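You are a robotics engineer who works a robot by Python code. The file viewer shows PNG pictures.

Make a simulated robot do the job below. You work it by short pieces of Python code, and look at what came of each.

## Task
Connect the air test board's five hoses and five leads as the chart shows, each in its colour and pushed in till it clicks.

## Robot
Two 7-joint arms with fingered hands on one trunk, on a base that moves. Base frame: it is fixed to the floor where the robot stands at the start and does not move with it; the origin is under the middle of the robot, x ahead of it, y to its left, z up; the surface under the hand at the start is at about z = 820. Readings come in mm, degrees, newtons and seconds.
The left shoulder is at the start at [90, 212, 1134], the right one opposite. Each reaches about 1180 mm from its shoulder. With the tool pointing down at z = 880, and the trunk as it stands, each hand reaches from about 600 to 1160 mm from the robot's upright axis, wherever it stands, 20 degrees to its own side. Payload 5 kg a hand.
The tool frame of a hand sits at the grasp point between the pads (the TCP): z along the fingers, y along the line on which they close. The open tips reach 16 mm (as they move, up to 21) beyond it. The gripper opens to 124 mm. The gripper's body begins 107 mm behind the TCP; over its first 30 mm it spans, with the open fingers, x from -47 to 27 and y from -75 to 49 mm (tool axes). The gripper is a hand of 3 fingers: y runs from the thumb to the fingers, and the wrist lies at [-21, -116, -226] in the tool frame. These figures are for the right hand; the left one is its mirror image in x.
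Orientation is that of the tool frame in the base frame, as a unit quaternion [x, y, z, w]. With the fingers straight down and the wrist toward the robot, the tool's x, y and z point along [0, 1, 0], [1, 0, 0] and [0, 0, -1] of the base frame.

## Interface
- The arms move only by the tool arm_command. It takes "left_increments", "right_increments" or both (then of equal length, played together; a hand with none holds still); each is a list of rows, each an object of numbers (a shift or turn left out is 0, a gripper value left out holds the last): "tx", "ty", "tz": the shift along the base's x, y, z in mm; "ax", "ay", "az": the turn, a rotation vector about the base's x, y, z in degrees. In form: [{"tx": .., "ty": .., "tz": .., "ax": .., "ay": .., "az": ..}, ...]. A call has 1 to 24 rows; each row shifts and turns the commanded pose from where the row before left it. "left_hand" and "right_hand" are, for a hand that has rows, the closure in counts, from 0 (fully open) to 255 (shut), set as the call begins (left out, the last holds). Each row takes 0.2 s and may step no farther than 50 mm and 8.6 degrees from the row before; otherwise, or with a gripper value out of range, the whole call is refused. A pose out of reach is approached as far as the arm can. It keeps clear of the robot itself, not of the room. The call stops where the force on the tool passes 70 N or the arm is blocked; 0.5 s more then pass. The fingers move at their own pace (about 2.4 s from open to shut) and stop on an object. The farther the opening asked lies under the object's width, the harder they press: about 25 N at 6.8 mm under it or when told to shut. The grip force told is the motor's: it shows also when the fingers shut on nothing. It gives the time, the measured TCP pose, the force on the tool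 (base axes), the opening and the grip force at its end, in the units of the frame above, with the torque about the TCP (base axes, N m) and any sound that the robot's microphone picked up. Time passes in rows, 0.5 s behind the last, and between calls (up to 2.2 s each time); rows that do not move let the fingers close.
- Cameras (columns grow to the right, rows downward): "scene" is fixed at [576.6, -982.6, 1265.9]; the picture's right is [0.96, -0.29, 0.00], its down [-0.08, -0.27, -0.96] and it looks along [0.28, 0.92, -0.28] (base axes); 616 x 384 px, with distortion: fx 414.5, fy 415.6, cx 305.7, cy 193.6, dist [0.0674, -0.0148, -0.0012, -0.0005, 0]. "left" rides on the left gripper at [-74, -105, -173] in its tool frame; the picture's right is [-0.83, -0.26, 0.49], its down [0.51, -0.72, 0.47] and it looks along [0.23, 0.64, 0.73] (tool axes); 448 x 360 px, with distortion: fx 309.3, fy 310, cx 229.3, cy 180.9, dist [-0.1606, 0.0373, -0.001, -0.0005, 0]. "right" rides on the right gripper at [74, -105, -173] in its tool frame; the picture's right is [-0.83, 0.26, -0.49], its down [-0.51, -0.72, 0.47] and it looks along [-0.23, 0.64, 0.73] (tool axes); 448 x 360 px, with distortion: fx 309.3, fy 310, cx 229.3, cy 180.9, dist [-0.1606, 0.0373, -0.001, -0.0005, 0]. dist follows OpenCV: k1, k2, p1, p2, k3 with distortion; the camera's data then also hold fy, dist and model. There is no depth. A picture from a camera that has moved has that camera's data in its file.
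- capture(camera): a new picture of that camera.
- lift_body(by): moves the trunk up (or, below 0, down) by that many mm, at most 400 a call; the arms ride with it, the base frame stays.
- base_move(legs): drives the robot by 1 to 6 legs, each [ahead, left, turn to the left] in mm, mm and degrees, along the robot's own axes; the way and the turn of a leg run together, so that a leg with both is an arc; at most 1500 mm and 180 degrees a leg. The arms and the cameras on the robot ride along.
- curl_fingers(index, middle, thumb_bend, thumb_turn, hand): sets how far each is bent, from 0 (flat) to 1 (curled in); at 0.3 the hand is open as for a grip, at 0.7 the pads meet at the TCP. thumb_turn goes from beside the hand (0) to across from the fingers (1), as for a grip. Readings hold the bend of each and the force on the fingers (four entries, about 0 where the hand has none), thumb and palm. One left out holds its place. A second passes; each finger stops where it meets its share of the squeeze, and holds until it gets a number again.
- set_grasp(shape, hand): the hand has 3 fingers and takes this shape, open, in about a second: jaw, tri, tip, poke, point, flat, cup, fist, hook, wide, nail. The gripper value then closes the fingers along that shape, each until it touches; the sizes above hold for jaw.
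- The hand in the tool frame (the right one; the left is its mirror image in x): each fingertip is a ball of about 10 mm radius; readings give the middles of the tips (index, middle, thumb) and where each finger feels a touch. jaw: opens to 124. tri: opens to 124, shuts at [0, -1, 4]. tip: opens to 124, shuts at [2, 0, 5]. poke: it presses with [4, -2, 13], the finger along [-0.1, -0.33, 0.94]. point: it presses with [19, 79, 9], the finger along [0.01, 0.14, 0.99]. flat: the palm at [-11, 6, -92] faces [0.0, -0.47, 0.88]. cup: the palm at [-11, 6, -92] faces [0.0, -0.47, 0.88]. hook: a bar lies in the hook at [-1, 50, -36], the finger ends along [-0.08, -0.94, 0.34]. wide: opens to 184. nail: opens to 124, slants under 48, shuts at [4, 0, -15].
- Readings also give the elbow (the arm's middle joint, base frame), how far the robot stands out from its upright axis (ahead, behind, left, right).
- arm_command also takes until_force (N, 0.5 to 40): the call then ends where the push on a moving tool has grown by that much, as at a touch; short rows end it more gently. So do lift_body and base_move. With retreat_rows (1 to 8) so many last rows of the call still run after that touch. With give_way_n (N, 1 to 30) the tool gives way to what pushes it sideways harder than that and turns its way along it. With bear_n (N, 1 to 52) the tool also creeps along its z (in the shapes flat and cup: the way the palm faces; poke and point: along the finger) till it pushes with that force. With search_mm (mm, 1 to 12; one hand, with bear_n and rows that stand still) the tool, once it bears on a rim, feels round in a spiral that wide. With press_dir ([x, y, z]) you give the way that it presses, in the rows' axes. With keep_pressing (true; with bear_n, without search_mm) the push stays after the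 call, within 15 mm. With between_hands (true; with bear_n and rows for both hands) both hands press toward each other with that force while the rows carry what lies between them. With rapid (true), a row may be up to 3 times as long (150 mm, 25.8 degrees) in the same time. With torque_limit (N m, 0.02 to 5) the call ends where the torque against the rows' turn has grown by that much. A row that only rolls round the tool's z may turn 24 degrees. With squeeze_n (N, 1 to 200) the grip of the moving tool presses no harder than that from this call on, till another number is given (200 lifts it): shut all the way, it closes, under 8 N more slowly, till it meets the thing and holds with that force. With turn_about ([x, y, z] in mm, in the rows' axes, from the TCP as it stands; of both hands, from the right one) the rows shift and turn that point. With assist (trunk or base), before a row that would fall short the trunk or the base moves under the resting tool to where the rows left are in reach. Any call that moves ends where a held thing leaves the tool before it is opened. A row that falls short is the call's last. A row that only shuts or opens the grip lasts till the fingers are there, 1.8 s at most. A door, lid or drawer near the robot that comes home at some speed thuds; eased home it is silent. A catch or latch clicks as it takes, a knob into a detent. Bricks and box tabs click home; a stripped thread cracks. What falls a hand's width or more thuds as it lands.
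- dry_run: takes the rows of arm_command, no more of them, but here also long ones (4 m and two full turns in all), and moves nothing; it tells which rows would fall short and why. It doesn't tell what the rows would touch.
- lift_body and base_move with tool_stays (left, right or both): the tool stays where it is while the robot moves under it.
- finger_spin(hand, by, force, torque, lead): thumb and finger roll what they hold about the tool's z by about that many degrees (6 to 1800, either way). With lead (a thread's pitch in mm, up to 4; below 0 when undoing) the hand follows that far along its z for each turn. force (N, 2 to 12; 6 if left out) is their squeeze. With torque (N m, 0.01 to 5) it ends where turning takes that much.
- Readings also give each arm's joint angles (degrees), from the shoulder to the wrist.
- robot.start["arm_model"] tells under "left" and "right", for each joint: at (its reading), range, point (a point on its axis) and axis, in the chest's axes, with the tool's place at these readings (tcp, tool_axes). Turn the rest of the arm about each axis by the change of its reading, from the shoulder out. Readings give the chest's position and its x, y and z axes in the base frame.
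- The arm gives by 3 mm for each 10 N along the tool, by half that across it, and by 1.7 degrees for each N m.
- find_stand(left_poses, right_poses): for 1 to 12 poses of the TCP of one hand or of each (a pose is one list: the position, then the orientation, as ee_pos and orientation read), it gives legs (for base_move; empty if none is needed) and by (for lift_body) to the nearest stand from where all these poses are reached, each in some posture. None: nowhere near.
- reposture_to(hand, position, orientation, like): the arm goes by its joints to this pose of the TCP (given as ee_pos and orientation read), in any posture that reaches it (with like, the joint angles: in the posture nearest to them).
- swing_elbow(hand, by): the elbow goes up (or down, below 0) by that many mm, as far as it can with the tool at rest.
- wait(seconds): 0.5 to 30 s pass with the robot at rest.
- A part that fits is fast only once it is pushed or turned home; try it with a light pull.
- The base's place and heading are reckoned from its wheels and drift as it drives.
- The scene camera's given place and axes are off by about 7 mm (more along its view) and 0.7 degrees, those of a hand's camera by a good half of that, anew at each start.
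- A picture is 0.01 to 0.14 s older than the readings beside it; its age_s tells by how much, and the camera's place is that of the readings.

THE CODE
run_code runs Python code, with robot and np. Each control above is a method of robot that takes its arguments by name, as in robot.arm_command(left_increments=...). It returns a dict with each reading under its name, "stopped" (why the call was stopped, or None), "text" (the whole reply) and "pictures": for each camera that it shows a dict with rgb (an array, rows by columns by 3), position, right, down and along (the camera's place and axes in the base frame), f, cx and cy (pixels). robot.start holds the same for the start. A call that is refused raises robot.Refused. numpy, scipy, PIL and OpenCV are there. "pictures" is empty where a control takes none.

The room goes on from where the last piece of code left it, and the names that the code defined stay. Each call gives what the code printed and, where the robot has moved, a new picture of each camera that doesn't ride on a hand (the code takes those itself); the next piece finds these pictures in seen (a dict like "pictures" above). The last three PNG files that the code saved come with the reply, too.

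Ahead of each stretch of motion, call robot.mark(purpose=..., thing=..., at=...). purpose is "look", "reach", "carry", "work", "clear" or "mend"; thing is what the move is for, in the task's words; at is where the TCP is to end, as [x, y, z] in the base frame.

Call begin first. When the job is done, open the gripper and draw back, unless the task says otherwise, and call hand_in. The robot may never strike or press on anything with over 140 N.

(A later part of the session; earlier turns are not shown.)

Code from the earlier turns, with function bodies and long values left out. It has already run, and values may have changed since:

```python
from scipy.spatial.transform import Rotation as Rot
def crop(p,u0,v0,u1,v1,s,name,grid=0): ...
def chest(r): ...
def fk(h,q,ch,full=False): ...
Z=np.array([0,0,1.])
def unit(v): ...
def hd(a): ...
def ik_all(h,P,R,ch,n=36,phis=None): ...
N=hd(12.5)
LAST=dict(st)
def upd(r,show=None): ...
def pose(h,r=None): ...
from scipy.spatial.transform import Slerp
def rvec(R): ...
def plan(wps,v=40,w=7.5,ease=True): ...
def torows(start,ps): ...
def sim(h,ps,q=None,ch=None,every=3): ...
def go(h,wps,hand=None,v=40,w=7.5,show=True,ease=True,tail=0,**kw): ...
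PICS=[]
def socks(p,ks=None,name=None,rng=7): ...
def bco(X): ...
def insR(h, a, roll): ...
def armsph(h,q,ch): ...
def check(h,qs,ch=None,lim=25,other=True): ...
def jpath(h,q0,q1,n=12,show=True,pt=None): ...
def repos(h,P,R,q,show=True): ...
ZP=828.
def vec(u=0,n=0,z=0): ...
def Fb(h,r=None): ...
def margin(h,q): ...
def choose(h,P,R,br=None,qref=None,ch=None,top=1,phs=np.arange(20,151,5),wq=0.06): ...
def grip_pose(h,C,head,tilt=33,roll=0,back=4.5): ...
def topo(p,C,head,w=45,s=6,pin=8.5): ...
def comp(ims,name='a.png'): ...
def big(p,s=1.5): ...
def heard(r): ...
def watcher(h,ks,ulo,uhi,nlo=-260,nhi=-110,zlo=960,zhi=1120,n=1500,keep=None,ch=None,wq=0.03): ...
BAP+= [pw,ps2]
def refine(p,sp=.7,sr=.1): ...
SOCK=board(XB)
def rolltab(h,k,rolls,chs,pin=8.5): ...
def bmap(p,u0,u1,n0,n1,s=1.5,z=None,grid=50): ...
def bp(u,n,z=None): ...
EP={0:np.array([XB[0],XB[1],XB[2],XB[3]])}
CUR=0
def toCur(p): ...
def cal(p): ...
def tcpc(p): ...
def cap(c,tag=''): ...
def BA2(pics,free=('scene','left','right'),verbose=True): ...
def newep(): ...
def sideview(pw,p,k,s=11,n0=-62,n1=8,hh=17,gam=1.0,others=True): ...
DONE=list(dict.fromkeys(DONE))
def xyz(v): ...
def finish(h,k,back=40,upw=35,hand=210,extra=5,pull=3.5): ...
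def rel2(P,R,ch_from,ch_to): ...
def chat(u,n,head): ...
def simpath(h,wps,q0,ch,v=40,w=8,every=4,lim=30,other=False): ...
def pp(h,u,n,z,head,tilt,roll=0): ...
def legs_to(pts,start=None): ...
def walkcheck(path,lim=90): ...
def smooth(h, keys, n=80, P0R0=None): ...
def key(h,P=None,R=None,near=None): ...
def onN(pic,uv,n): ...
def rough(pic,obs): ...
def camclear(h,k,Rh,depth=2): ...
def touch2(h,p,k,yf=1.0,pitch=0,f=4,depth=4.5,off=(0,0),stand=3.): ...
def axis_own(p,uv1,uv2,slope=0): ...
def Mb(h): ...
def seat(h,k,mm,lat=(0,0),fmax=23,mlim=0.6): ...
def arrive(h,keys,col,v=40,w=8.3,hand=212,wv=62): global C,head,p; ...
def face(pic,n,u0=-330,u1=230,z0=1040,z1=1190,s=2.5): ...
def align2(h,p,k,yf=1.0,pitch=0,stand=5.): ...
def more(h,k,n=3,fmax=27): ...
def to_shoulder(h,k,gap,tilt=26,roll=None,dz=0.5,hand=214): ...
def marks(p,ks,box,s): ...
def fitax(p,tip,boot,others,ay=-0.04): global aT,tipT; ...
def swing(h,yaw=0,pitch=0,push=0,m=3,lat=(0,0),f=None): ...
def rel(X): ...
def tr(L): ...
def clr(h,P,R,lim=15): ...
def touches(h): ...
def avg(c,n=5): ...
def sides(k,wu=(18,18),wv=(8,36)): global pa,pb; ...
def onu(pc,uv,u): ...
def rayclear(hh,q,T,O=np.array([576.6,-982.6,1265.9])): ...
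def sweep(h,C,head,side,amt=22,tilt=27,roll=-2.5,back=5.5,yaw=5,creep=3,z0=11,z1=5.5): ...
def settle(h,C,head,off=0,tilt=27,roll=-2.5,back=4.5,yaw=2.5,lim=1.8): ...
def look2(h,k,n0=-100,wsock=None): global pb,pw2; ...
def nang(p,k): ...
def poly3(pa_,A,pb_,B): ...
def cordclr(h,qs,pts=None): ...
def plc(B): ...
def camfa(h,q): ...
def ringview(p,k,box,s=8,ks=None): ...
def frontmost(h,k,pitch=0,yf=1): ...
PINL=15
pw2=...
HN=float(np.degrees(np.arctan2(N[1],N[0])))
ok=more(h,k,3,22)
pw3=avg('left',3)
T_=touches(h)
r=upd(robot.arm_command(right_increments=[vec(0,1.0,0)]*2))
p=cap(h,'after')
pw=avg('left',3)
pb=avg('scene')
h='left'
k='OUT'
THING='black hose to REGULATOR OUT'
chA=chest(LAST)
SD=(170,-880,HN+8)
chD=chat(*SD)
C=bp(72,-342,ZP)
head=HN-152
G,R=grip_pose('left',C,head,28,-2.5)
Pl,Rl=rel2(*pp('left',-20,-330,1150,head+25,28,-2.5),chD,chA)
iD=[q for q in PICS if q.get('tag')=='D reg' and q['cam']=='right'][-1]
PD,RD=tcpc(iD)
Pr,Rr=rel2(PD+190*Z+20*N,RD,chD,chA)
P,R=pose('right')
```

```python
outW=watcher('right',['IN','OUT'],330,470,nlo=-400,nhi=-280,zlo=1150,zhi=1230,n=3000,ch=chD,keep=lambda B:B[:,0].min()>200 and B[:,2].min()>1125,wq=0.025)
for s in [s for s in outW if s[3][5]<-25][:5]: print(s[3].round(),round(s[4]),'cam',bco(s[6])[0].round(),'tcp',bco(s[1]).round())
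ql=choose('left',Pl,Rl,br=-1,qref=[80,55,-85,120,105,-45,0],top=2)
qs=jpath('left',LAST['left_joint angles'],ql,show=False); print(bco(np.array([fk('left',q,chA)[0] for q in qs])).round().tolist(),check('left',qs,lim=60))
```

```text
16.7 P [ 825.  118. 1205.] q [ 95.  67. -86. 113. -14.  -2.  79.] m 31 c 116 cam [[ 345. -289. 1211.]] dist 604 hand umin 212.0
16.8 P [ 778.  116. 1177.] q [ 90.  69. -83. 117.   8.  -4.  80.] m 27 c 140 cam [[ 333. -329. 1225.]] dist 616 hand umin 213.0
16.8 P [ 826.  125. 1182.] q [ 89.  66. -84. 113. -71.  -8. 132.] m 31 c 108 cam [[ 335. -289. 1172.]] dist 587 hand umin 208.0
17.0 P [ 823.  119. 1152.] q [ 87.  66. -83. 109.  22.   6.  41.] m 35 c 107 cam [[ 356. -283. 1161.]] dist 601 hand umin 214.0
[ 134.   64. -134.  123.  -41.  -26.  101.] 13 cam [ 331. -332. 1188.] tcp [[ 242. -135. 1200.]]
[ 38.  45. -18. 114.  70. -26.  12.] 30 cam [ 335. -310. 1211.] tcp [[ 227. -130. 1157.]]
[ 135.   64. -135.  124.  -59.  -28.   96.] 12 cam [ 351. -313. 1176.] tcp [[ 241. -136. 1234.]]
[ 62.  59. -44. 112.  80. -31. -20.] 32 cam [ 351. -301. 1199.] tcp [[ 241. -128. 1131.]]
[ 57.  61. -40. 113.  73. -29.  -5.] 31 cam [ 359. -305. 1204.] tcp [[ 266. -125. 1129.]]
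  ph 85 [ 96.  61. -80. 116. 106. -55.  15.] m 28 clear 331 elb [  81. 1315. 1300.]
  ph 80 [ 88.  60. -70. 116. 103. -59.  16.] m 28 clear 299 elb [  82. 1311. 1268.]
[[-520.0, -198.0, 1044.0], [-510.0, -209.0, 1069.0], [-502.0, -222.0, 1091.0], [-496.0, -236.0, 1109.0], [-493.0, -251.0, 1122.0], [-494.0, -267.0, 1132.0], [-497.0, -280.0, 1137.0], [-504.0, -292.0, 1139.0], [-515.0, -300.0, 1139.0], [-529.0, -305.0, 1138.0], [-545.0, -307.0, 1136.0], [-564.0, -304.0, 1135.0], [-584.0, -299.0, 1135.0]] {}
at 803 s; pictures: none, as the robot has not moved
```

```python
WR=[s for s in outW if s[3][5]<-25][3]; Pr,Rr=rel2(WR[1]+12*Z,WR[2],chD,chA); qr=choose('right',Pr,Rr,br=-1,qref=WR[3],top=1,wq=0.3)
qs=jpath('right',LAST['right_joint angles'],qr,show=False); B=bco(np.array([fk('right',q,chA)[0] for q in qs])); print(B.round().tolist()); w=check('right',qs,lim=60); print(w)
P,R=pose('right'); print(np.linalg.norm(rvec(Rr@R.T)))
wr=[(P+25*Z-40*N,Slerp([0,1],Rot.from_matrix([R,Rr]))(0.12).as_matrix()),(Pr,Rr)]
q2=simpath('right',wr,np.array(LAST['right_joint angles']),chA,40,8.3,lim=60,every=3,other=True)
```

```text
ph 70 [ 63.  60. -45. 112.  80. -32. -20.] m 32 clear 317 elb [ 192.   96. 1176.]
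[[-51.0, -72.0, 1116.0], [-84.0, -78.0, 1079.0], [-117.0, -88.0, 1051.0], [-149.0, -99.0, 1033.0], [-179.0, -111.0, 1023.0], [-205.0, -123.0, 1020.0], [-227.0, -134.0, 1023.0], [-245.0, -144.0, 1032.0], [-259.0, -152.0, 1046.0], [-270.0, -160.0, 1064.0], [-277.0, -166.0, 1087.0], [-281.0, -171.0, 1113.0], [-281.0, -176.0, 1143.0]]
{('pA1', 'itip'): (41, 1), ('pA1', 'ttip'): (51, 0), ('cA1', 'itip'): (31, 1), ('cA1', 'iDIP'): (22, 1), ('cA1', 'ttip'): (47, 0), ('board', 'iDIP'): (56, 1), ('board', 'iPIP'): (44, 3), ('board', 'iMCP'): (52, 3), ('pA1', 'iDIP'): (29, 1), ('pA1', 'iPIP'): (29, 2), ('pA1', 'mPIP'): (48, 2), ('cA1', 'iPIP'): (27, 2), ('cA1', 'mPIP'): (30, 2), ('board', 'body'): (49, 3), ('pS2', 'iDIP'): (60, 4), ('cS2', 'itip'): (58, 4), ('cS2', 'iDIP'): (56, 5)}
129.9622648788233
   0 [ -57.  -84. 1137.] [ 105.   44.  -94.   88.   35. -103.  120.] m 12 elb [   8. -546. 1326.]
   3 [ -84. -124. 1154.] [107.  54. -98. 106.  26. -91. 111.] m 24 elb [  61. -616. 1338.]
   6 [-133. -140. 1154.] [ 108.   60. -101.  115.   16.  -74.  102.] m 29 elb [  87. -661. 1339.]
   9 [-180. -156. 1153.] [ 109.   65. -103.  119.   10.  -52.   92.] m 25 elb [ 104. -701. 1340.]
   12 [-226. -172. 1153.] [ 112.   68. -107.  118.   10.  -28.   79.] m 26 elb [ 110. -720. 1348.]
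   15 [-272. -185. 1153.] [ 124.   64. -122.  113.   18.   -4.   63.] m 25 elb [ 100. -701. 1395.]
   16 [-279. -187. 1153.] [ 127.   63. -125.  112.   19.    0.   62.] m 22 elb [  96. -695. 1407.]
  min m 12 {('cA1', 'itip'): (57, 0), ('cA1', 'ttip'): (57, 0)}
at 803 s; pictures: none, as the robot has not moved
```

```python
res=[]
for s in outW[:120]:
    Pr,Rr=rel2(s[1],s[2],chD,chA); wr=[(P+25*Z-40*N,Slerp([0,1],Rot.from_matrix([R,Rr]))(0.12).as_matrix()),(Pr,Rr)]
    ps=plan([(P,R)]+wr,40,8.3); qq=sim('right',ps,np.array(LAST['right_joint angles']),chA,every=0); m=min(margin('right',q) for q in qq); m6=min(-q[5] for q in qq)
    if m>8 and m6>12: res.append((len(ps),s,qq[-1],m,m6,wr))
res.sort(key=lambda x:x[0]+x[1][7]/30)
for x in res[:5]: print(x[0],x[2].round(),round(x[3]),round(x[4]),'cam',bco(x[1][6])[0].round(),'tcp',bco(x[1][1])[0].round())
```

```text
14 [ 86.  75. -87. 125. -36. -17. 141.] 12 17 cam [ 340. -384. 1217.] tcp [ 242. -202. 1153.]
15 [ 107.   75. -107.  128.  -23.  -23.   98.] 12 23 cam [ 336. -393. 1178.] tcp [ 264. -192. 1143.]
16 [ 104.   70. -104.  117.  -41.  -13.  105.] 11 13 cam [ 356. -318. 1155.] tcp [ 268. -121. 1140.]
16 [ 104.   70. -104.  117.  -41.  -13.  105.] 11 13 cam [ 356. -318. 1155.] tcp [ 268. -121. 1140.]
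16 [ 104.   70. -104.  117.  -41.  -13.  105.] 11 13 cam [ 356. -318. 1155.] tcp [ 268. -121. 1140.]
at 803 s; pictures: none, as the robot has not moved
```

```python
wr=res[2][5]
robot.mark(purpose='clear',thing='red hose at VALVE A1',at=list(map(float,wr[-1][0])))
r=go('right',wr,v=40,w=8.3)
robot.mark(purpose='reach',thing=THING,at=list(map(float,C)))
ql=choose('left',Pl,Rl,br=-1,qref=[88,58,-72,118,103,-55,10],top=1,wq=0.2); qs=jpath('left',LAST['left_joint angles'],ql,show=False); w=check('left',qs,lim=50); print(w)
if not w:
    r=repos('left',Pl,Rl,ql)
legs,path=legs_to([SD]); wc=walkcheck(path); print(legs,wc)
for hh in('left','right'):
    X,r_,nm=armsph(hh,LAST[hh+'_joint angles'],chest(LAST)); B=bco(X); print(hh,'lowest hand',(B[:20,2]-r_[:20]).min().round(),'lowest all',(B[:,2]-r_).min().round())
```

```text
t 806.2 stop None P [623.8, 565.5, 1139.2] F [0.2, 0.3, 0.0] M [-0.01, 0.05, 0.0] open 23.1 grip 0.0
   q [103.3, 69.7, -103.3, 117.1, -39.2, -13.5, 102.7] elb [186.1, 57.9, 1319.9] tips [[5.6, 20.7, -14.6], [-12.3, -4.0, -57.4], [3.0, -21.7, -16.0]] ff [0.0, 0.0, 0.0, 0.0, 0.1, 0.0]
    ["right joints allow a turn about the tool's z of: [160.0, -260.0]"]
  ph 80 [ 88.  60. -70. 117. 103. -59.  16.] m 27 clear 299 elb [  82. 1311. 1269.]
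{}
t 809.8 stop None P [415.0, 851.3, 1135.4] F [-0.3, 0.0, -0.3] M [-0.02, 0.0, 0.03] open 23.7 grip 0.0
   q [85.2, 59.2, -65.7, 116.6, 101.7, -61.0, 16.2] elb [83.2, 1309.4, 1255.2] tips [[-4.6, 20.8, -15.2], [12.7, -3.7, -57.4], [-3.8, -21.9, -15.7]] ff [0.0, 0.0, 0.0, 0.1, 0.0, 0.0]
[[-0.6, -732.0, 16.3]] {'body': (426, 9)}
left lowest hand 1141.0 lowest all 1141.0
right lowest hand 1116.0 lowest all 1116.0
at 810 s; pictures: scene
```

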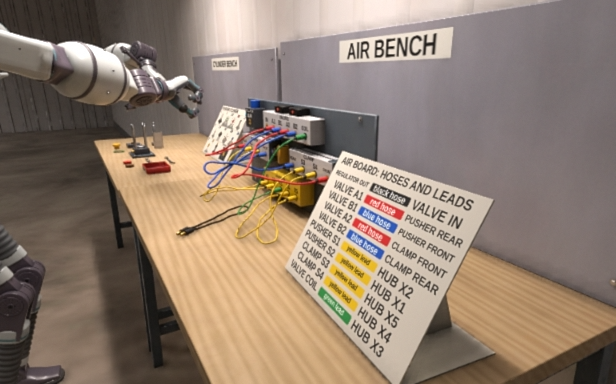

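```python
r=upd(robot.base_move(legs=legs)); print(r['stopped'],r['robot x, y, heading'])
newep(); pr=avg('right',3); pl=avg('left',3)
comp([marks(pl,['CF','COIL','X5'],(0,0,448,360),2),marks(pr,['IN','OUT','PR','COIL','B2','A2','B1','A1'],(0,0,448,360),2)])
```

```text
None [61.2, -23.4, 23.9]
at 816 s; pictures: scene, a.png
```

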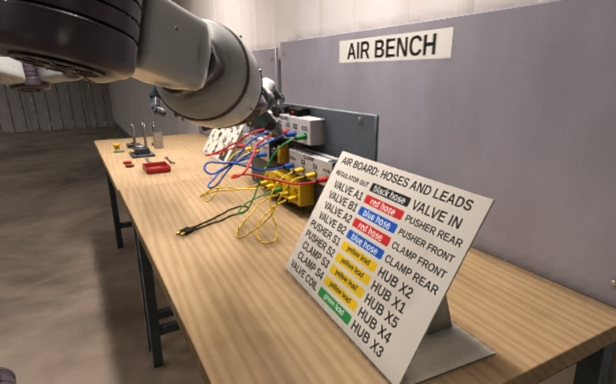

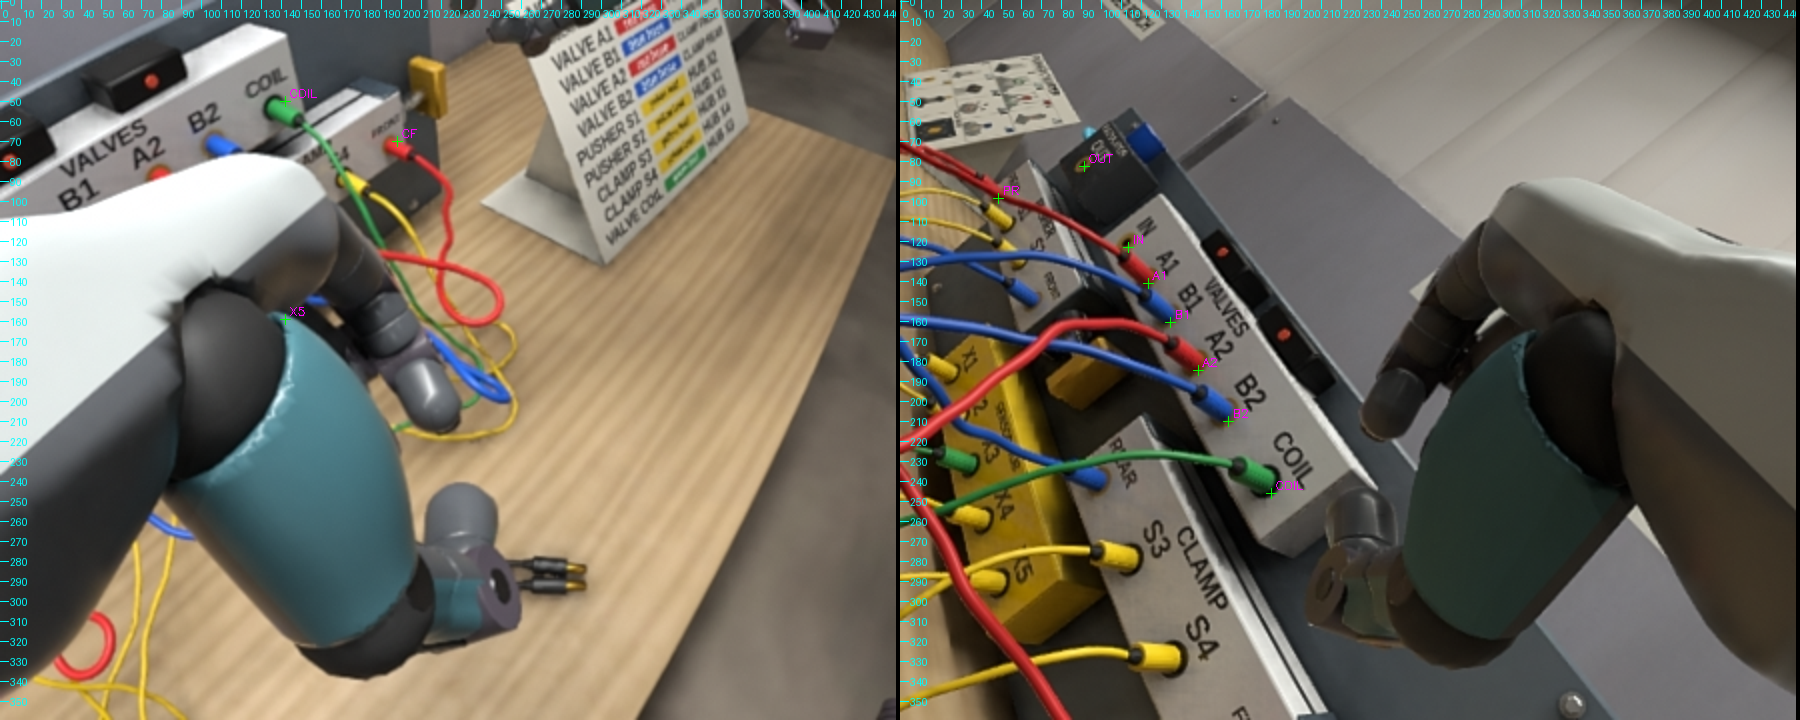

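```python
rough(pr,{'OUT':(91,82),'IN':(114,120.5),'COIL':(184,239.5),'S4':(138,328.5),'S3':(114,277.5)})
comp([ringview(pr,k,(70,65,200,345),3,['OUT','IN','COIL','S4','S3','B2','CR']),ringview(pl,k,(90,30,220,110),5,['COIL','CF','B2'])])
```

```text
rough [ 1.9 13.4  0.3] 1.7
at 816 s; pictures: a.png
```

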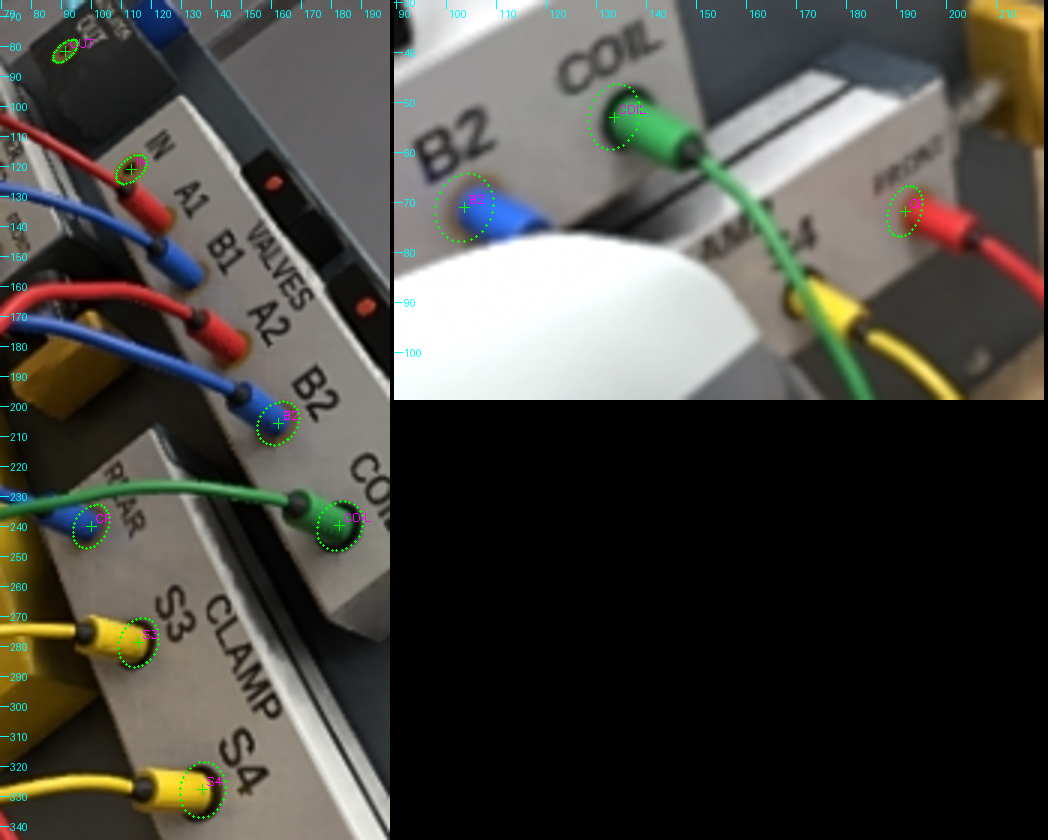

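```python
pr['so']={'OUT':np.array([91.2,81.8]),'IN':np.array([113.5,120.8]),'COIL':np.array([183.2,239.8]),'S3':np.array([115.6,278.6]),'S4':np.array([137.3,328.])}; pr['sig']=0.5
pl['so']={'COIL':np.array([137.2,53.3]),'CF':np.array([194.3,72.]),'B2':np.array([106,71.5])}; pl['sig']=0.5
BAP+= [pr,pl]; BA2(BAP,free=(),verbose=False); HN=float(np.degrees(np.arctan2(N[1],N[0]))); print(EP[CUR].round(1),bco(np.r_[LAST['robot x, y, heading'][:2],0]))
refine(pl,2,.15); refine(pr,2,.15); pw2=pr
C=bp(78,-338,ZP); head=HN-152
# loops seen now (left) and from the last stand (left watcher, scene)
pS=[q for q in PICS if q['cam']=='scene'][-1]; pb=avg('scene')
print('blue2 tip',bco(tr([(cal(pl),253,198),(cal(pb),205.5,168)])).round(),'blue1 tip',bco(tr([(cal(pl),90,267),(cal(pb),203.5,194)])).round(),'red-left curl',bco(tr([(cal(pl),42,338),(cal(pb),203.5,154)])).round())
comp([topo(pl,C,head,w=60,s=5,pin=PINL),crop(pb,170,130,290,245,5,'tmp.jpg',10)])
```

```text
[862.9 381.4  15.9 882.5] [[ 169.44917945 -881.93790545    0.        ]]
blue2 tip [[ 100. -275. 1006.]] blue1 tip [[ -89. -188.  909.]] red-left curl [[-174. -200.  994.]]
at 816 s; pictures: a.png
```

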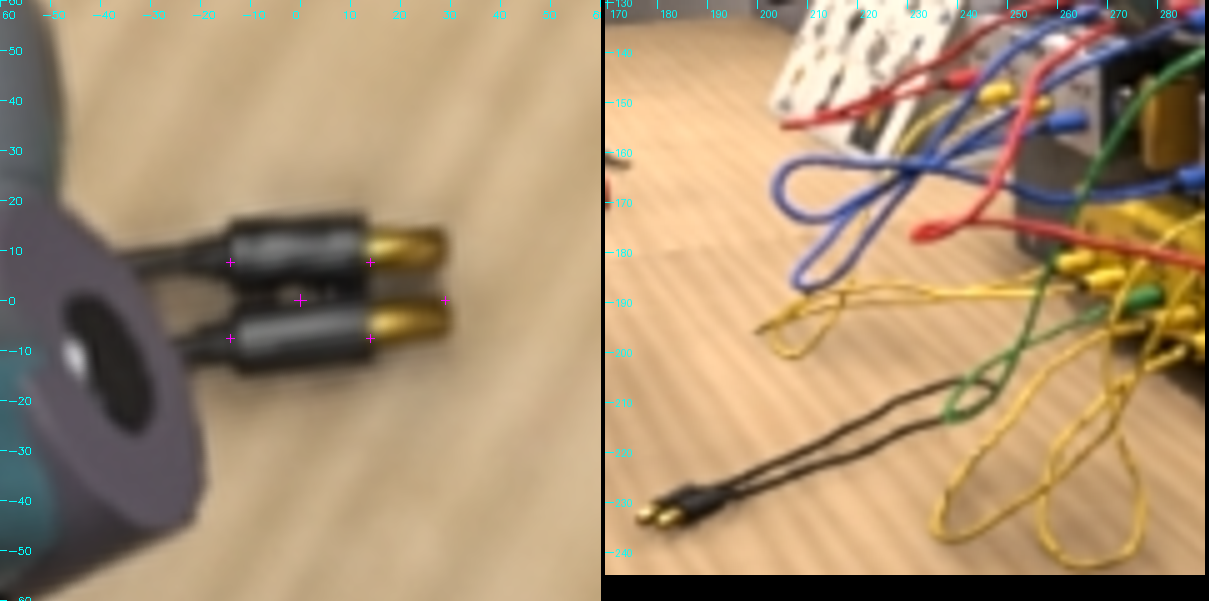

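```python
C=C+0.3*hd(head)+1.3*hd(head+90); head+=3; CG=C.copy()
LOOPS=np.array([(100,-280,1006),(100,-265,1030),(100,-265,985),(103,-220,1020),(105,-170,1040),(110,-120,1065),(100,-150,985),(-70,-205,905),(-45,-185,940),(-20,-150,1000),(0,-100,1055),(-100,-150,950),(-174,-200,994),(-120,-160,1020),(-60,-110,1055),(-220,-160,985),(120,-190,870),(130,-150,960),(200,-230,830),(-170,-200,830)],float)
k0=key(h,near=head); G,R=grip_pose(h,CG-21.5*hd(head+90),head,28,-2.5,3.5); kf=key(h,G+45*Z-32*hd(head),R,near=head); print(k0,kf)
keys=[k0,(8,-352,1020,head+8,28,-2.5),kf]
qs=simpath(h,smooth(h,keys)+[(G+8*Z,R),(G+8*Z-50*hd(head+90),R)],np.array(LAST[h+'_joint angles']),chest(LAST),40,8.3,lim=45,every=3,other=True); print(cordclr(h,qs,LOOPS),[camfa(h,q) for q in qs[-4:]])
```

```text
(np.float64(-16.6), np.float64(-331.1), np.float64(1150.2), np.float64(-111.5), np.float64(28.0), np.float64(-2.6)) (np.float64(42.6), np.float64(-318.3), np.float64(876.0), np.float64(-133.1), np.float64(28.0), np.float64(-2.5))
   0 [ -13. -338. 1130.] [ 84.  59. -66. 116. 102. -61.  13.] m 28 elb [-467. -667. 1246.]
   3 [   9. -352. 1017.] [ 76.  54. -70. 112. 102. -59.  -3.] m 32 elb [-446. -654. 1196.]
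   6 [  35. -330.  907.] [ 71.  46. -74. 101. 101. -58. -16.] m 43 elb [-402. -621. 1142.]
   9 [  31. -363.  839.] [ 66.  47. -76. 100.  99. -54. -20.] m 44 elb [-402. -642. 1117.]
   10 [  16. -371.  839.] [ 65.  49. -75. 101. 100. -54. -22.] m 43 elb [-412. -654. 1121.]
  min m 28 {}
(29, 'body', [100.0, -265.0, 985.0], 7) [(19, 108), (15, 108), (16, 108), (18, 108)]
at 816 s; pictures: none, as the robot has not moved
```

```python
robot.mark(purpose='reach',thing=THING,at=list(map(float,G)))
r=go(h,smooth(h,keys),v=40,w=8.3,hand=212,tail=2)
p=avg(h,3); comp([big(p,1.5),topo(p,CG,head,w=40,s=8,pin=PINL)]); print(r['left_fingertips'])
```

```text
t 819.1 stop None P [564.7, 249.2, 859.4] F [-0.4, -1.1, 0.4] M [0.02, 0.01, -0.02] open 21.4 grip 0.1
   q [69.5, 43.1, -74.1, 96.0, 100.6, -57.9, -19.1] elb [171.2, 583.9, 1124.9] tips [[-5.2, 20.0, -15.3], [13.1, -3.5, -57.0], [-3.8, -21.9, -15.7]] ff [0.1, 0.0, 0.1, 0.0, 0.0, 0.0]
    ["left joints allow a turn about the tool's z of: [150.0, -180.0]"]
[[-5.2, 20.0, -15.3], [13.1, -3.5, -57.0], [-3.8, -21.9, -15.7]]
at 819 s; pictures: scene, a.png
```

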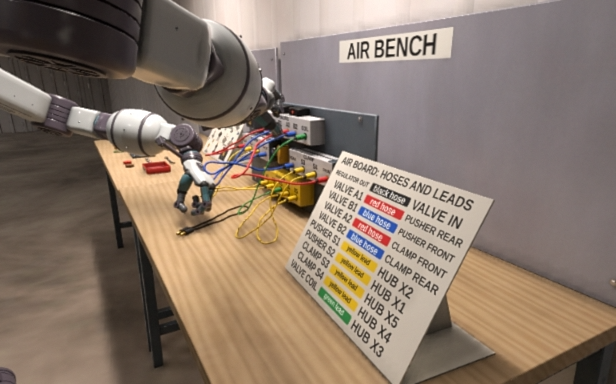

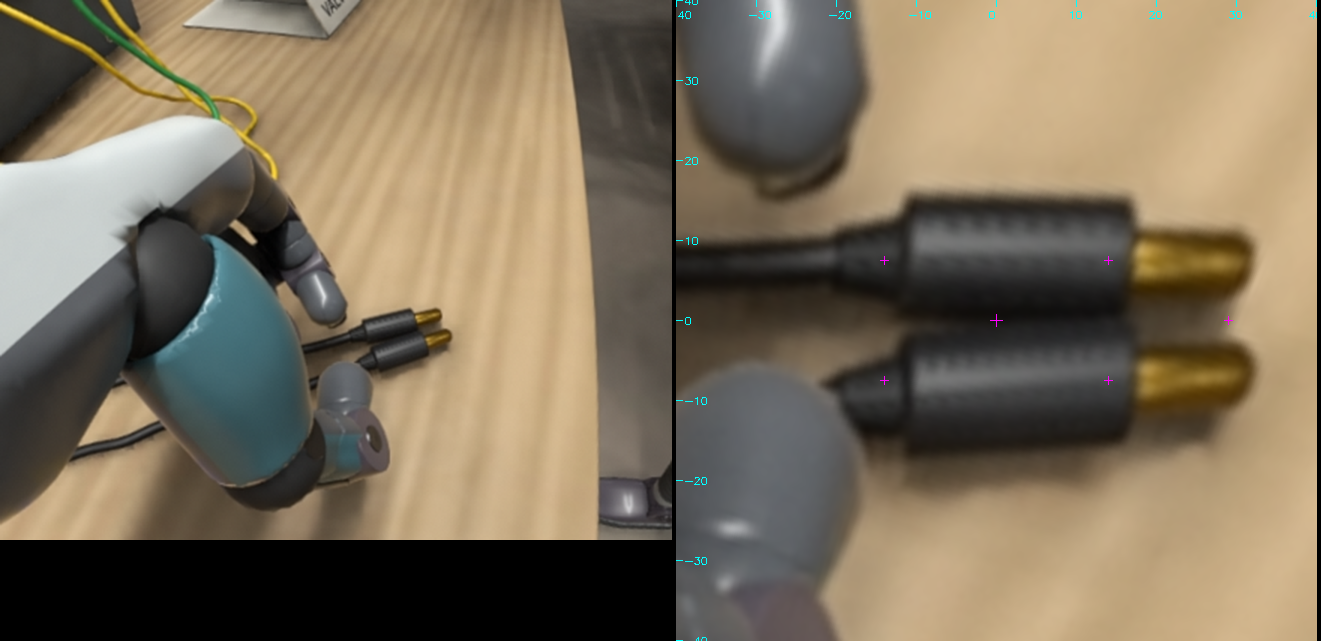

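```python
CG=CG+2.8*hd(head); head+=1; lf=hd(head+90)
G,R=grip_pose(h,CG+(1-21.8)*lf,head,28,4,3.5)
robot.mark(purpose='reach',thing=THING,at=list(map(float,G-40*lf)))
r=go(h,[(G+26*Z-6*hd(head),R),(G+11.5*Z,R)],v=16,w=6,show=False)
rows=[xyz(-2*Z-1*lf),xyz(-2*Z-2*lf),xyz(-1.5*Z-3*lf),xyz(-0.5*Z-4*lf)]+[xyz(-6*lf)]*5+[{'tx':0.}]
r=upd(robot.arm_command(left_increments=rows,until_force=8)); print(r['stopped'],((pose(h)[0]-G)@np.c_[hd(head),lf,Z]).round(1),r['left_force'],r['left_finger forces'])
p=cap(h,'swept'); C2=CG-52*lf
comp([big(p,1.5),topo(p,C2,head,w=70,s=5,pin=PINL)])
```

```text
stopped in row 5 (left hand): the force on the tool changed by as much as was asked; the commanded pose now lies on the row's line, as far along as the tool got [-2.3 -4.7 12.5] [1.0, -0.1, 3.6] [4.0, 0.0, 0.0, 0.0, 0.0, 0.0]
at 822 s; pictures: scene, a.png
```

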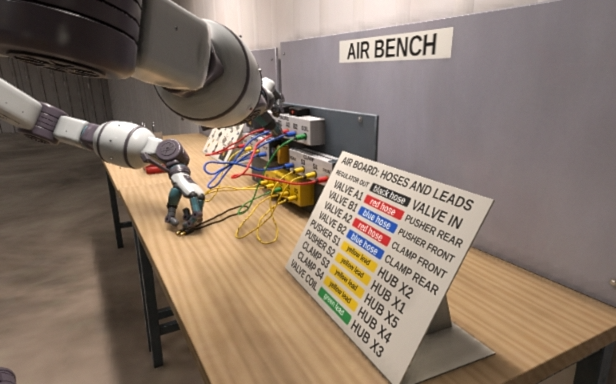

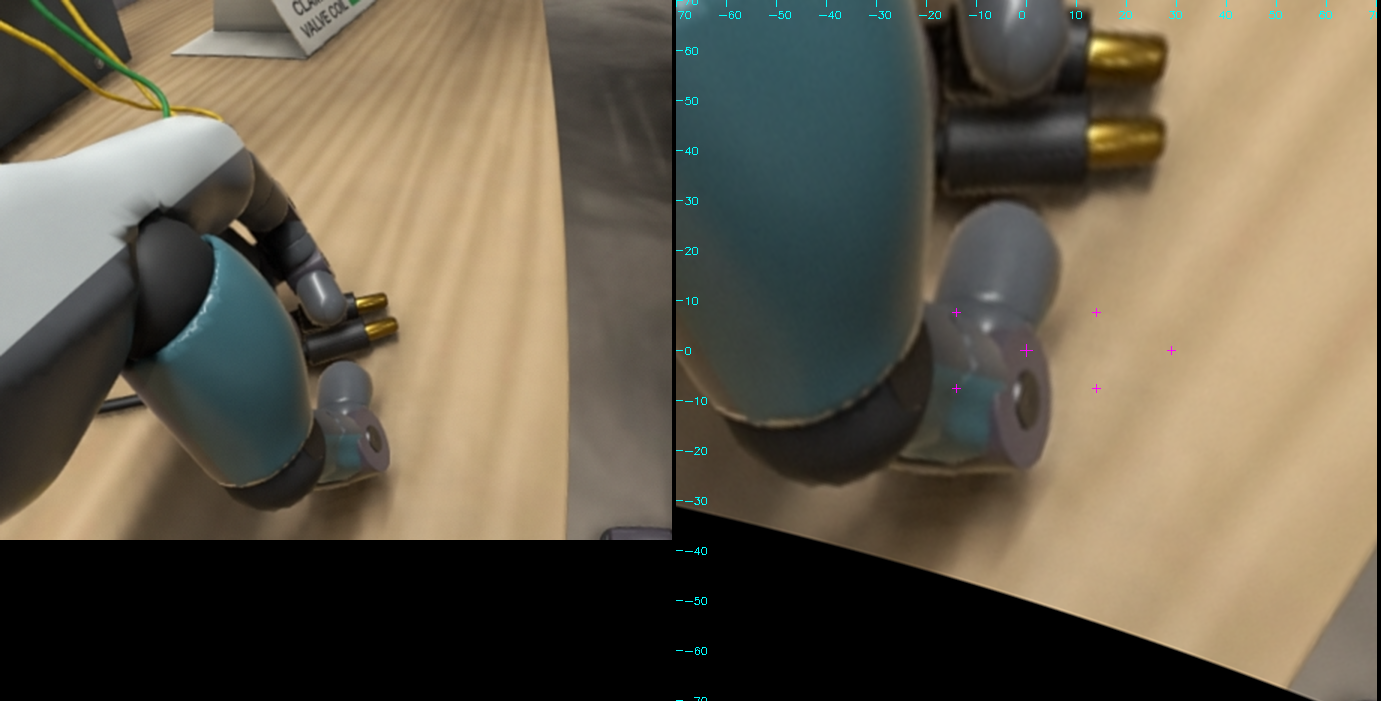

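```python
print(touches(h)[0], ((pose(h)[0]+pose(h)[1]@touches(h)[0]-CG)@np.c_[hd(head),lf,Z]+[0,0,7]).round(1))
robot.mark(purpose='mend',thing=THING,at=list(map(float,G-40*lf)))
P,R=pose(h); T1=G-27*hd(head)-1.0*lf
r=go(h,[(P+5*Z-4*hd(head),R),(T1+14*Z,R)],v=12,w=6,show=False)
r=upd(robot.arm_command(left_increments=[{'tz':-1.5}]*6,until_force=1.5)); print(r['stopped'] and r['stopped'][:18],((pose(h)[0]-G)@np.c_[hd(head),lf,Z]).round(1),r['left_force'],r['left_finger forces'])
p=cap(h,'down'); comp([big(p,1.5),topo(p,CG-20*hd(head),head,w=45,s=6,pin=PINL)]); print([x for x in LAST['text'].split('\n') if 'left_touch' in x])
```

```text
[ 1.2 14.  -6.3] [-5.9 -8.9 13.8]
None [-25.4  -1.7   3.2] [-0.2, -0.1, 0.4] [0.9, 0.0, 0.0, 0.0, 0.1, 0.0]
['left_touch: [[-5.3, 26.4, -6.1], -, -]']
at 825 s; pictures: scene, a.png
```

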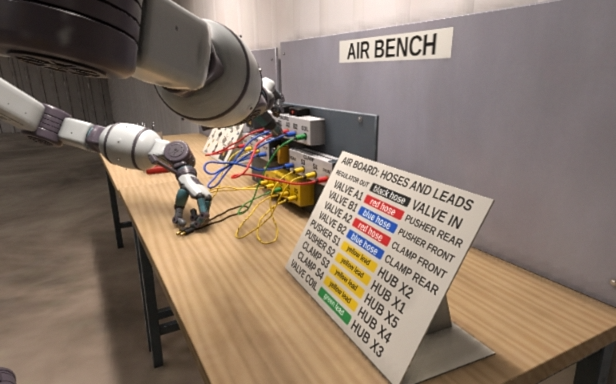

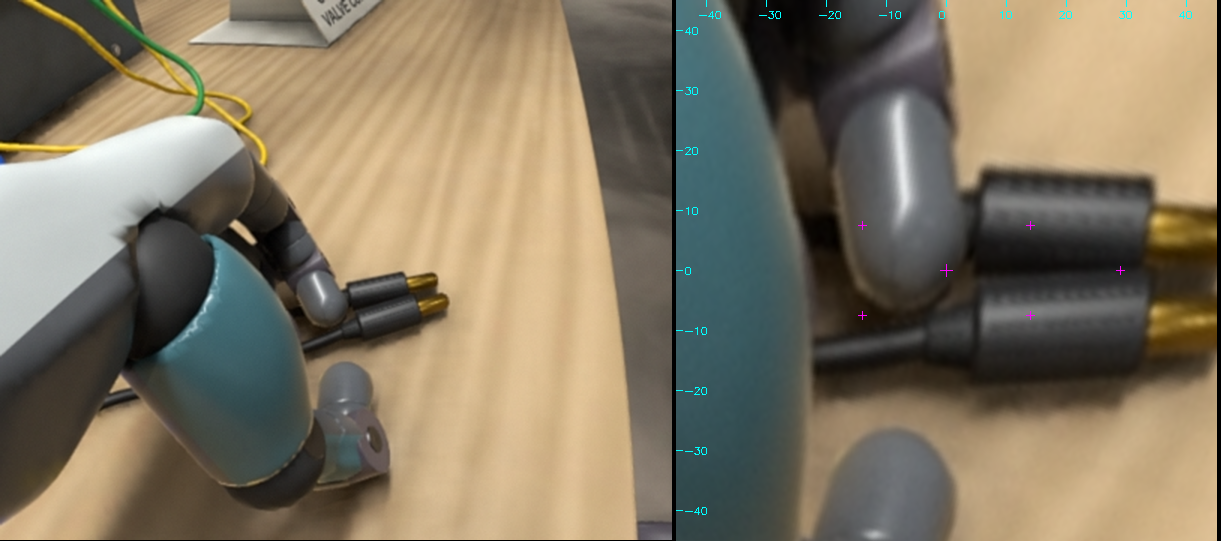

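```python
rows=[xyz(1.0*Z-3*lf)]+[xyz(-6.5*lf)]*6+[{'tx':0.}]
r=upd(robot.arm_command(left_increments=rows,until_force=5)); print(r['stopped'] and r['stopped'][:18],((pose(h)[0]-G)@np.c_[hd(head),lf,Z]).round(1),r['left_force'],r['left_finger forces'])
p=cap(h,'swept'); C2=CG-52*lf
comp([big(p,1.5),topo(p,C2,head,w=70,s=5,pin=PINL)])
```

```text
None [-25.7 -45.    5.1] [-0.3, 0.3, -0.4] [0.0, 0.0, 0.0, 0.0, 0.1, 0.1]
at 827 s; pictures: scene, a.png
```

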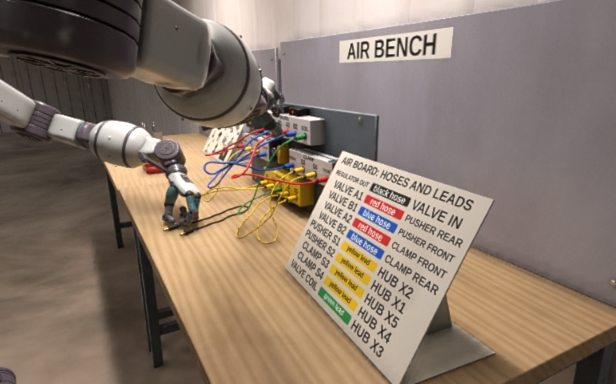

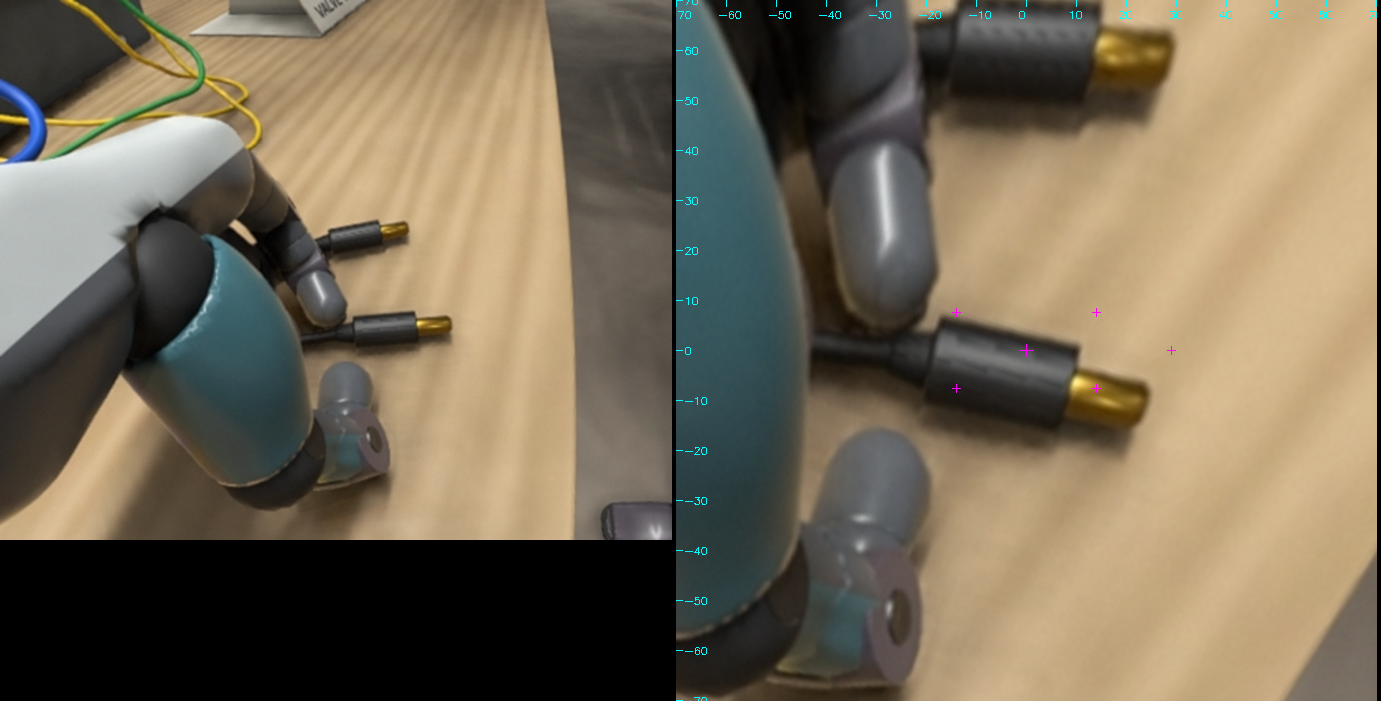

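```python
C=C2-5*hd(head)-4.3*lf; head-=11; lf=hd(head+90)
P,R0=pose(h); G,R=grip_pose(h,C,head+2.5,28,-2.5,5)
robot.mark(purpose='reach',thing=THING,at=list(map(float,G)))
r=go(h,[(P+6*Z+5*lf+2*hd(head),R0),(G+15*Z-3*hd(head),R)],v=12,w=5,show=False,tail=1)
p=cap(h,'hover'); comp([big(p,1.5),topo(p,C,head,w=50,s=6,pin=PINL)])
```

```text
at 829 s; pictures: scene, a.png
```

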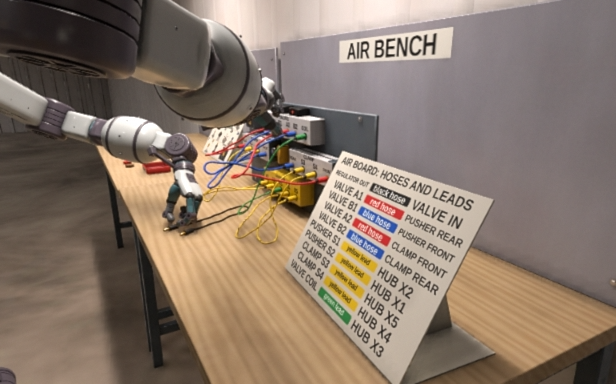

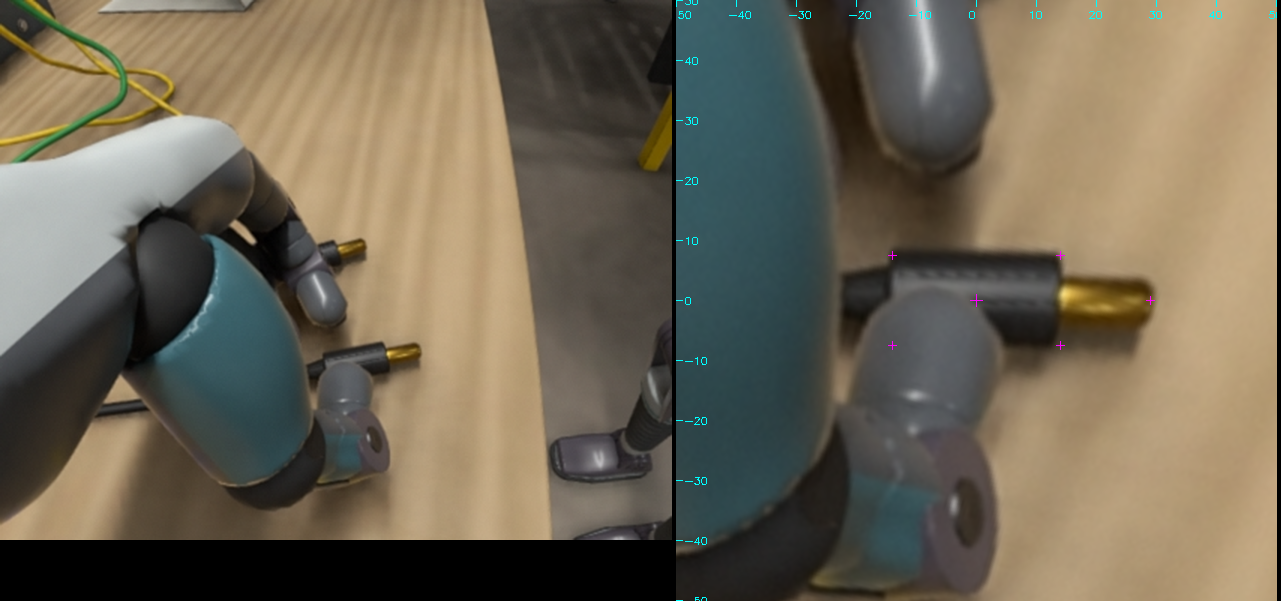

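```python
p=settle(h,C,head,off=0,tilt=28,back=5.0)
```

```text
down [-0.8  0.1 -0.2] [-0.3, -1.1, 3.8] [3.4, 0.0, 0.1, 0.0, 0.0, 0.1]
closed: dz -1.0 open 9.0 grip 11.7
lifted: open 7.1 grip 10.8 None
at 834 s; pictures: scene, a.png
```

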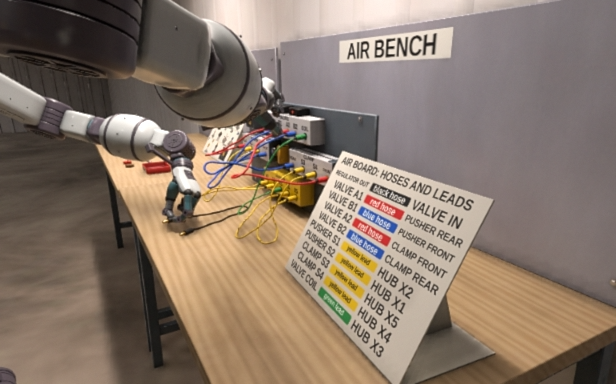

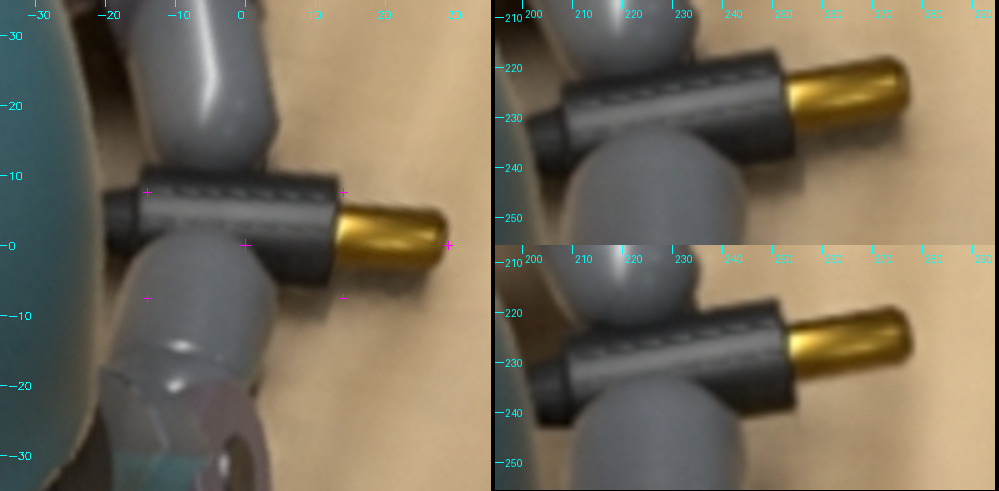

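```python
tipT=np.array([-38,-2.5,-1.]); aT=unit(np.array([-0.965,-0.02,0.26]))
R=insR(h,aT,-12); P=SOCK[k]-20*N-R@tipT; kf=key(h,P,R,near=HN); k0=key(h,near=head); print(k0,kf, clr(h,P+39*N,R,25))
keys=[k0,(-30,-372,920,head+8,35,-2),(-150,-362,1035,head+45,45,-3),(-245,-295,1135,head+100,46,-6),(-255,-170,1145,kf[3]-14,33,-10),(-251,-78,kf[2]+9,kf[3],kf[4]+2,kf[5]),kf]
wl=smooth(h,keys); qs=simpath(h,wl,np.array(LAST[h+'_joint angles']),chest(LAST),30,7,lim=25,every=3,other=True); print(cordclr(h,qs,LOOPS))
psL=plan([pose(h)]+wl,30,7); rowsL=torows(pose(h),psL); print(len(psL))
```

```text
(np.float64(28.2), np.float64(-358.8), np.float64(855.1), np.float64(-140.6), np.float64(27.9), np.float64(-2.4)) (np.float64(-250.7), np.float64(-56.9), np.float64(1087.0), np.float64(17.1), np.float64(14.8), np.float64(-12.0)) {'board': (6, 'itip')}
   0 [  18. -362.  866.] [ 67.  46. -73.  98. 104. -62. -27.] m 46 elb [-400. -634. 1120.]
   3 [ -42. -372.  932.] [ 68.  54. -69. 101. 113. -65. -23.] m 43 elb [-442. -675. 1154.]
   6 [-105. -368.  992.] [ 66.  64. -64. 104. 121. -59. -13.] m 40 elb [-483. -739. 1196.]
   9 [-157. -361. 1042.] [ 65.  75. -62. 110. 122. -46.   0.] m 34 elb [-511. -808. 1247.]
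   12 [-204. -341. 1091.] [ 68.  83. -63. 116. 112. -35.  24.] m 28 elb [-522. -857. 1293.]
   15 [-237. -312. 1127.] [ 71.  86. -63. 121.  83. -32.  66.] m 23 elb [-524. -875. 1312.]
   18 [-248. -275. 1138.] [ 73.  82. -62. 124.  53. -46. 106.] m 20 elb [-522. -846. 1296.]
   21 [-253. -222. 1143.] [ 77.  70. -61. 121.  43. -73. 123.] m 23 elb [-503. -757. 1258.]
   24 [-254. -148. 1139.] [ 84.  54. -63. 106.  43. -96. 129.] m 19 elb [-448. -633. 1238.]
   27 [-251.  -70. 1092.] [  89.   40.  -66.   83.   46. -102.  123.] m 13 elb [-375. -540. 1235.]
   28 [-251.  -57. 1087.] [  89.   38.  -67.   80.   46. -101.  122.] m 14 elb [-364. -530. 1236.]
  min m 13 {}
(57, 'wrist', [-174.0, -200.0, 994.0], 0)
29
at 834 s; pictures: none, as the robot has not moved
```

```python
robot.mark(purpose='carry',thing=THING,at=list(map(float,P)))
r=upd(robot.arm_command(left_increments=rowsL[:17]),h)
p=cap(h,'apex'); pb=cap('scene'); comp([big(p,1.4),crop(pb,100,90,300,260,3,'tmp.jpg',10)])
```

```text
t 837.5 stop None P [512.5, 526.4, 1120.0] F [-0.2, -0.6, 0.5] M [-0.04, 0.05, 0.02] open 6.2 grip 12.9
   q [69.0, 85.5, -60.5, 122.3, 70.2, -34.3, 82.1] elb [-122.1, 645.5, 1309.7] tips [[-6.4, 11.9, -13.7], [13.2, -2.2, -70.2], [-3.1, -16.2, -17.3]] ff [19.5, 0.0, 0.0, 0.1, 19.4, 0.1]
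    ["left joints allow a turn about the tool's z of: [20.0, -120.0]"]
at 838 s; pictures: scene, a.png
```

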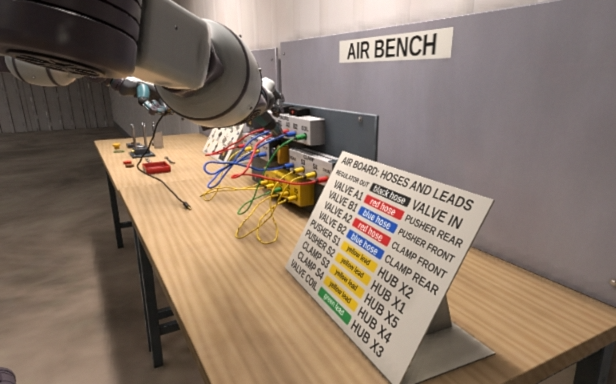

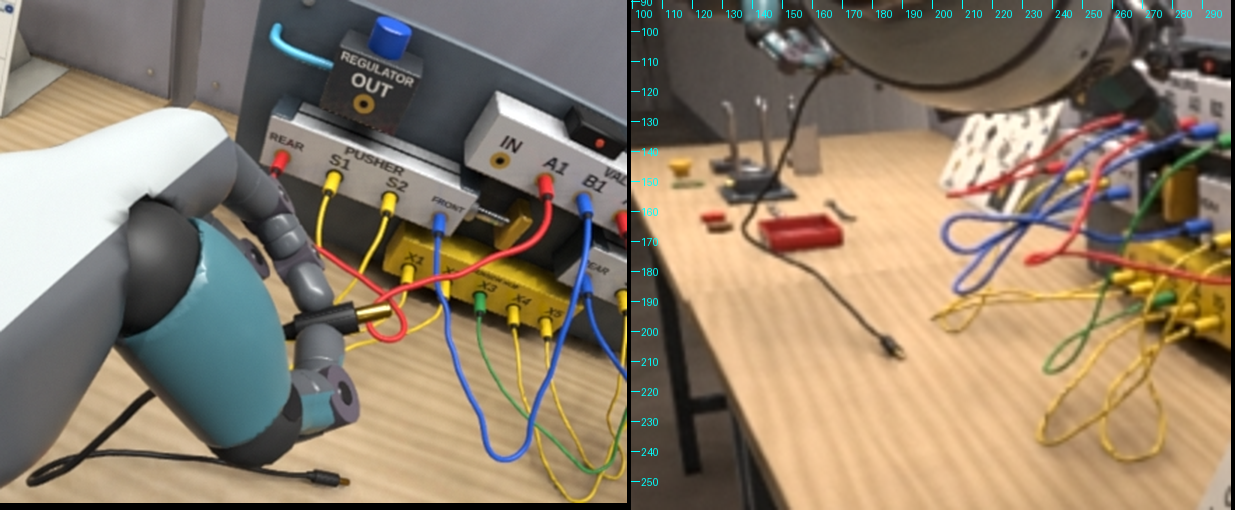

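```python
print(list(socks(p,['OUT','IN'],rng=5))); BAP.append(p) if p['so'] else None; BA2(BAP,free=(),verbose=False); print(EP[CUR].round(1)); HN=float(np.degrees(np.arctan2(N[1],N[0])))
r=upd(robot.arm_command(left_increments=rowsL[17:]+[{'tx':0.}]*2),h)
look2(h,k,wsock=['IN','OUT'])
```

```text
['OUT', 'IN']
[862.2 381.2  16.  882.1]
t 841.1 stop None P [740.8, 604.1, 1072.4] F [0.4, 0.3, 0.9] M [0.02, -0.05, -0.01] open 6.3 grip 11.8
   q [89.1, 38.1, -66.3, 80.0, 45.3, -101.8, 122.1] elb [252.9, 589.1, 1234.2] tips [[-6.2, 11.6, -15.3], [13.7, -2.0, -72.5], [-4.2, -15.3, -16.6]] ff [9.2, 0.1, 0.1, 0.0, 9.2, 0.1]
    ["left joints allow a turn about the tool's z of: [260.0, -70.0]"]
watcher ['OUT'] [-0.9  0.4 -0.2  0.   0.1  0.1]
socks [] [0. 0. 0. 0. 0. 0.]
err u,n,z [  0.4 -20.3  -0.1] axis [-0.01  1.    0.  ] tip px [[279.6 213.6]]
contacts [[-6.2, -55.2, 0.9], [6.6, -56.2, 3.9]] [  0.2 -55.7   2.4]
at 841 s; pictures: scene, a.png, b.png
```

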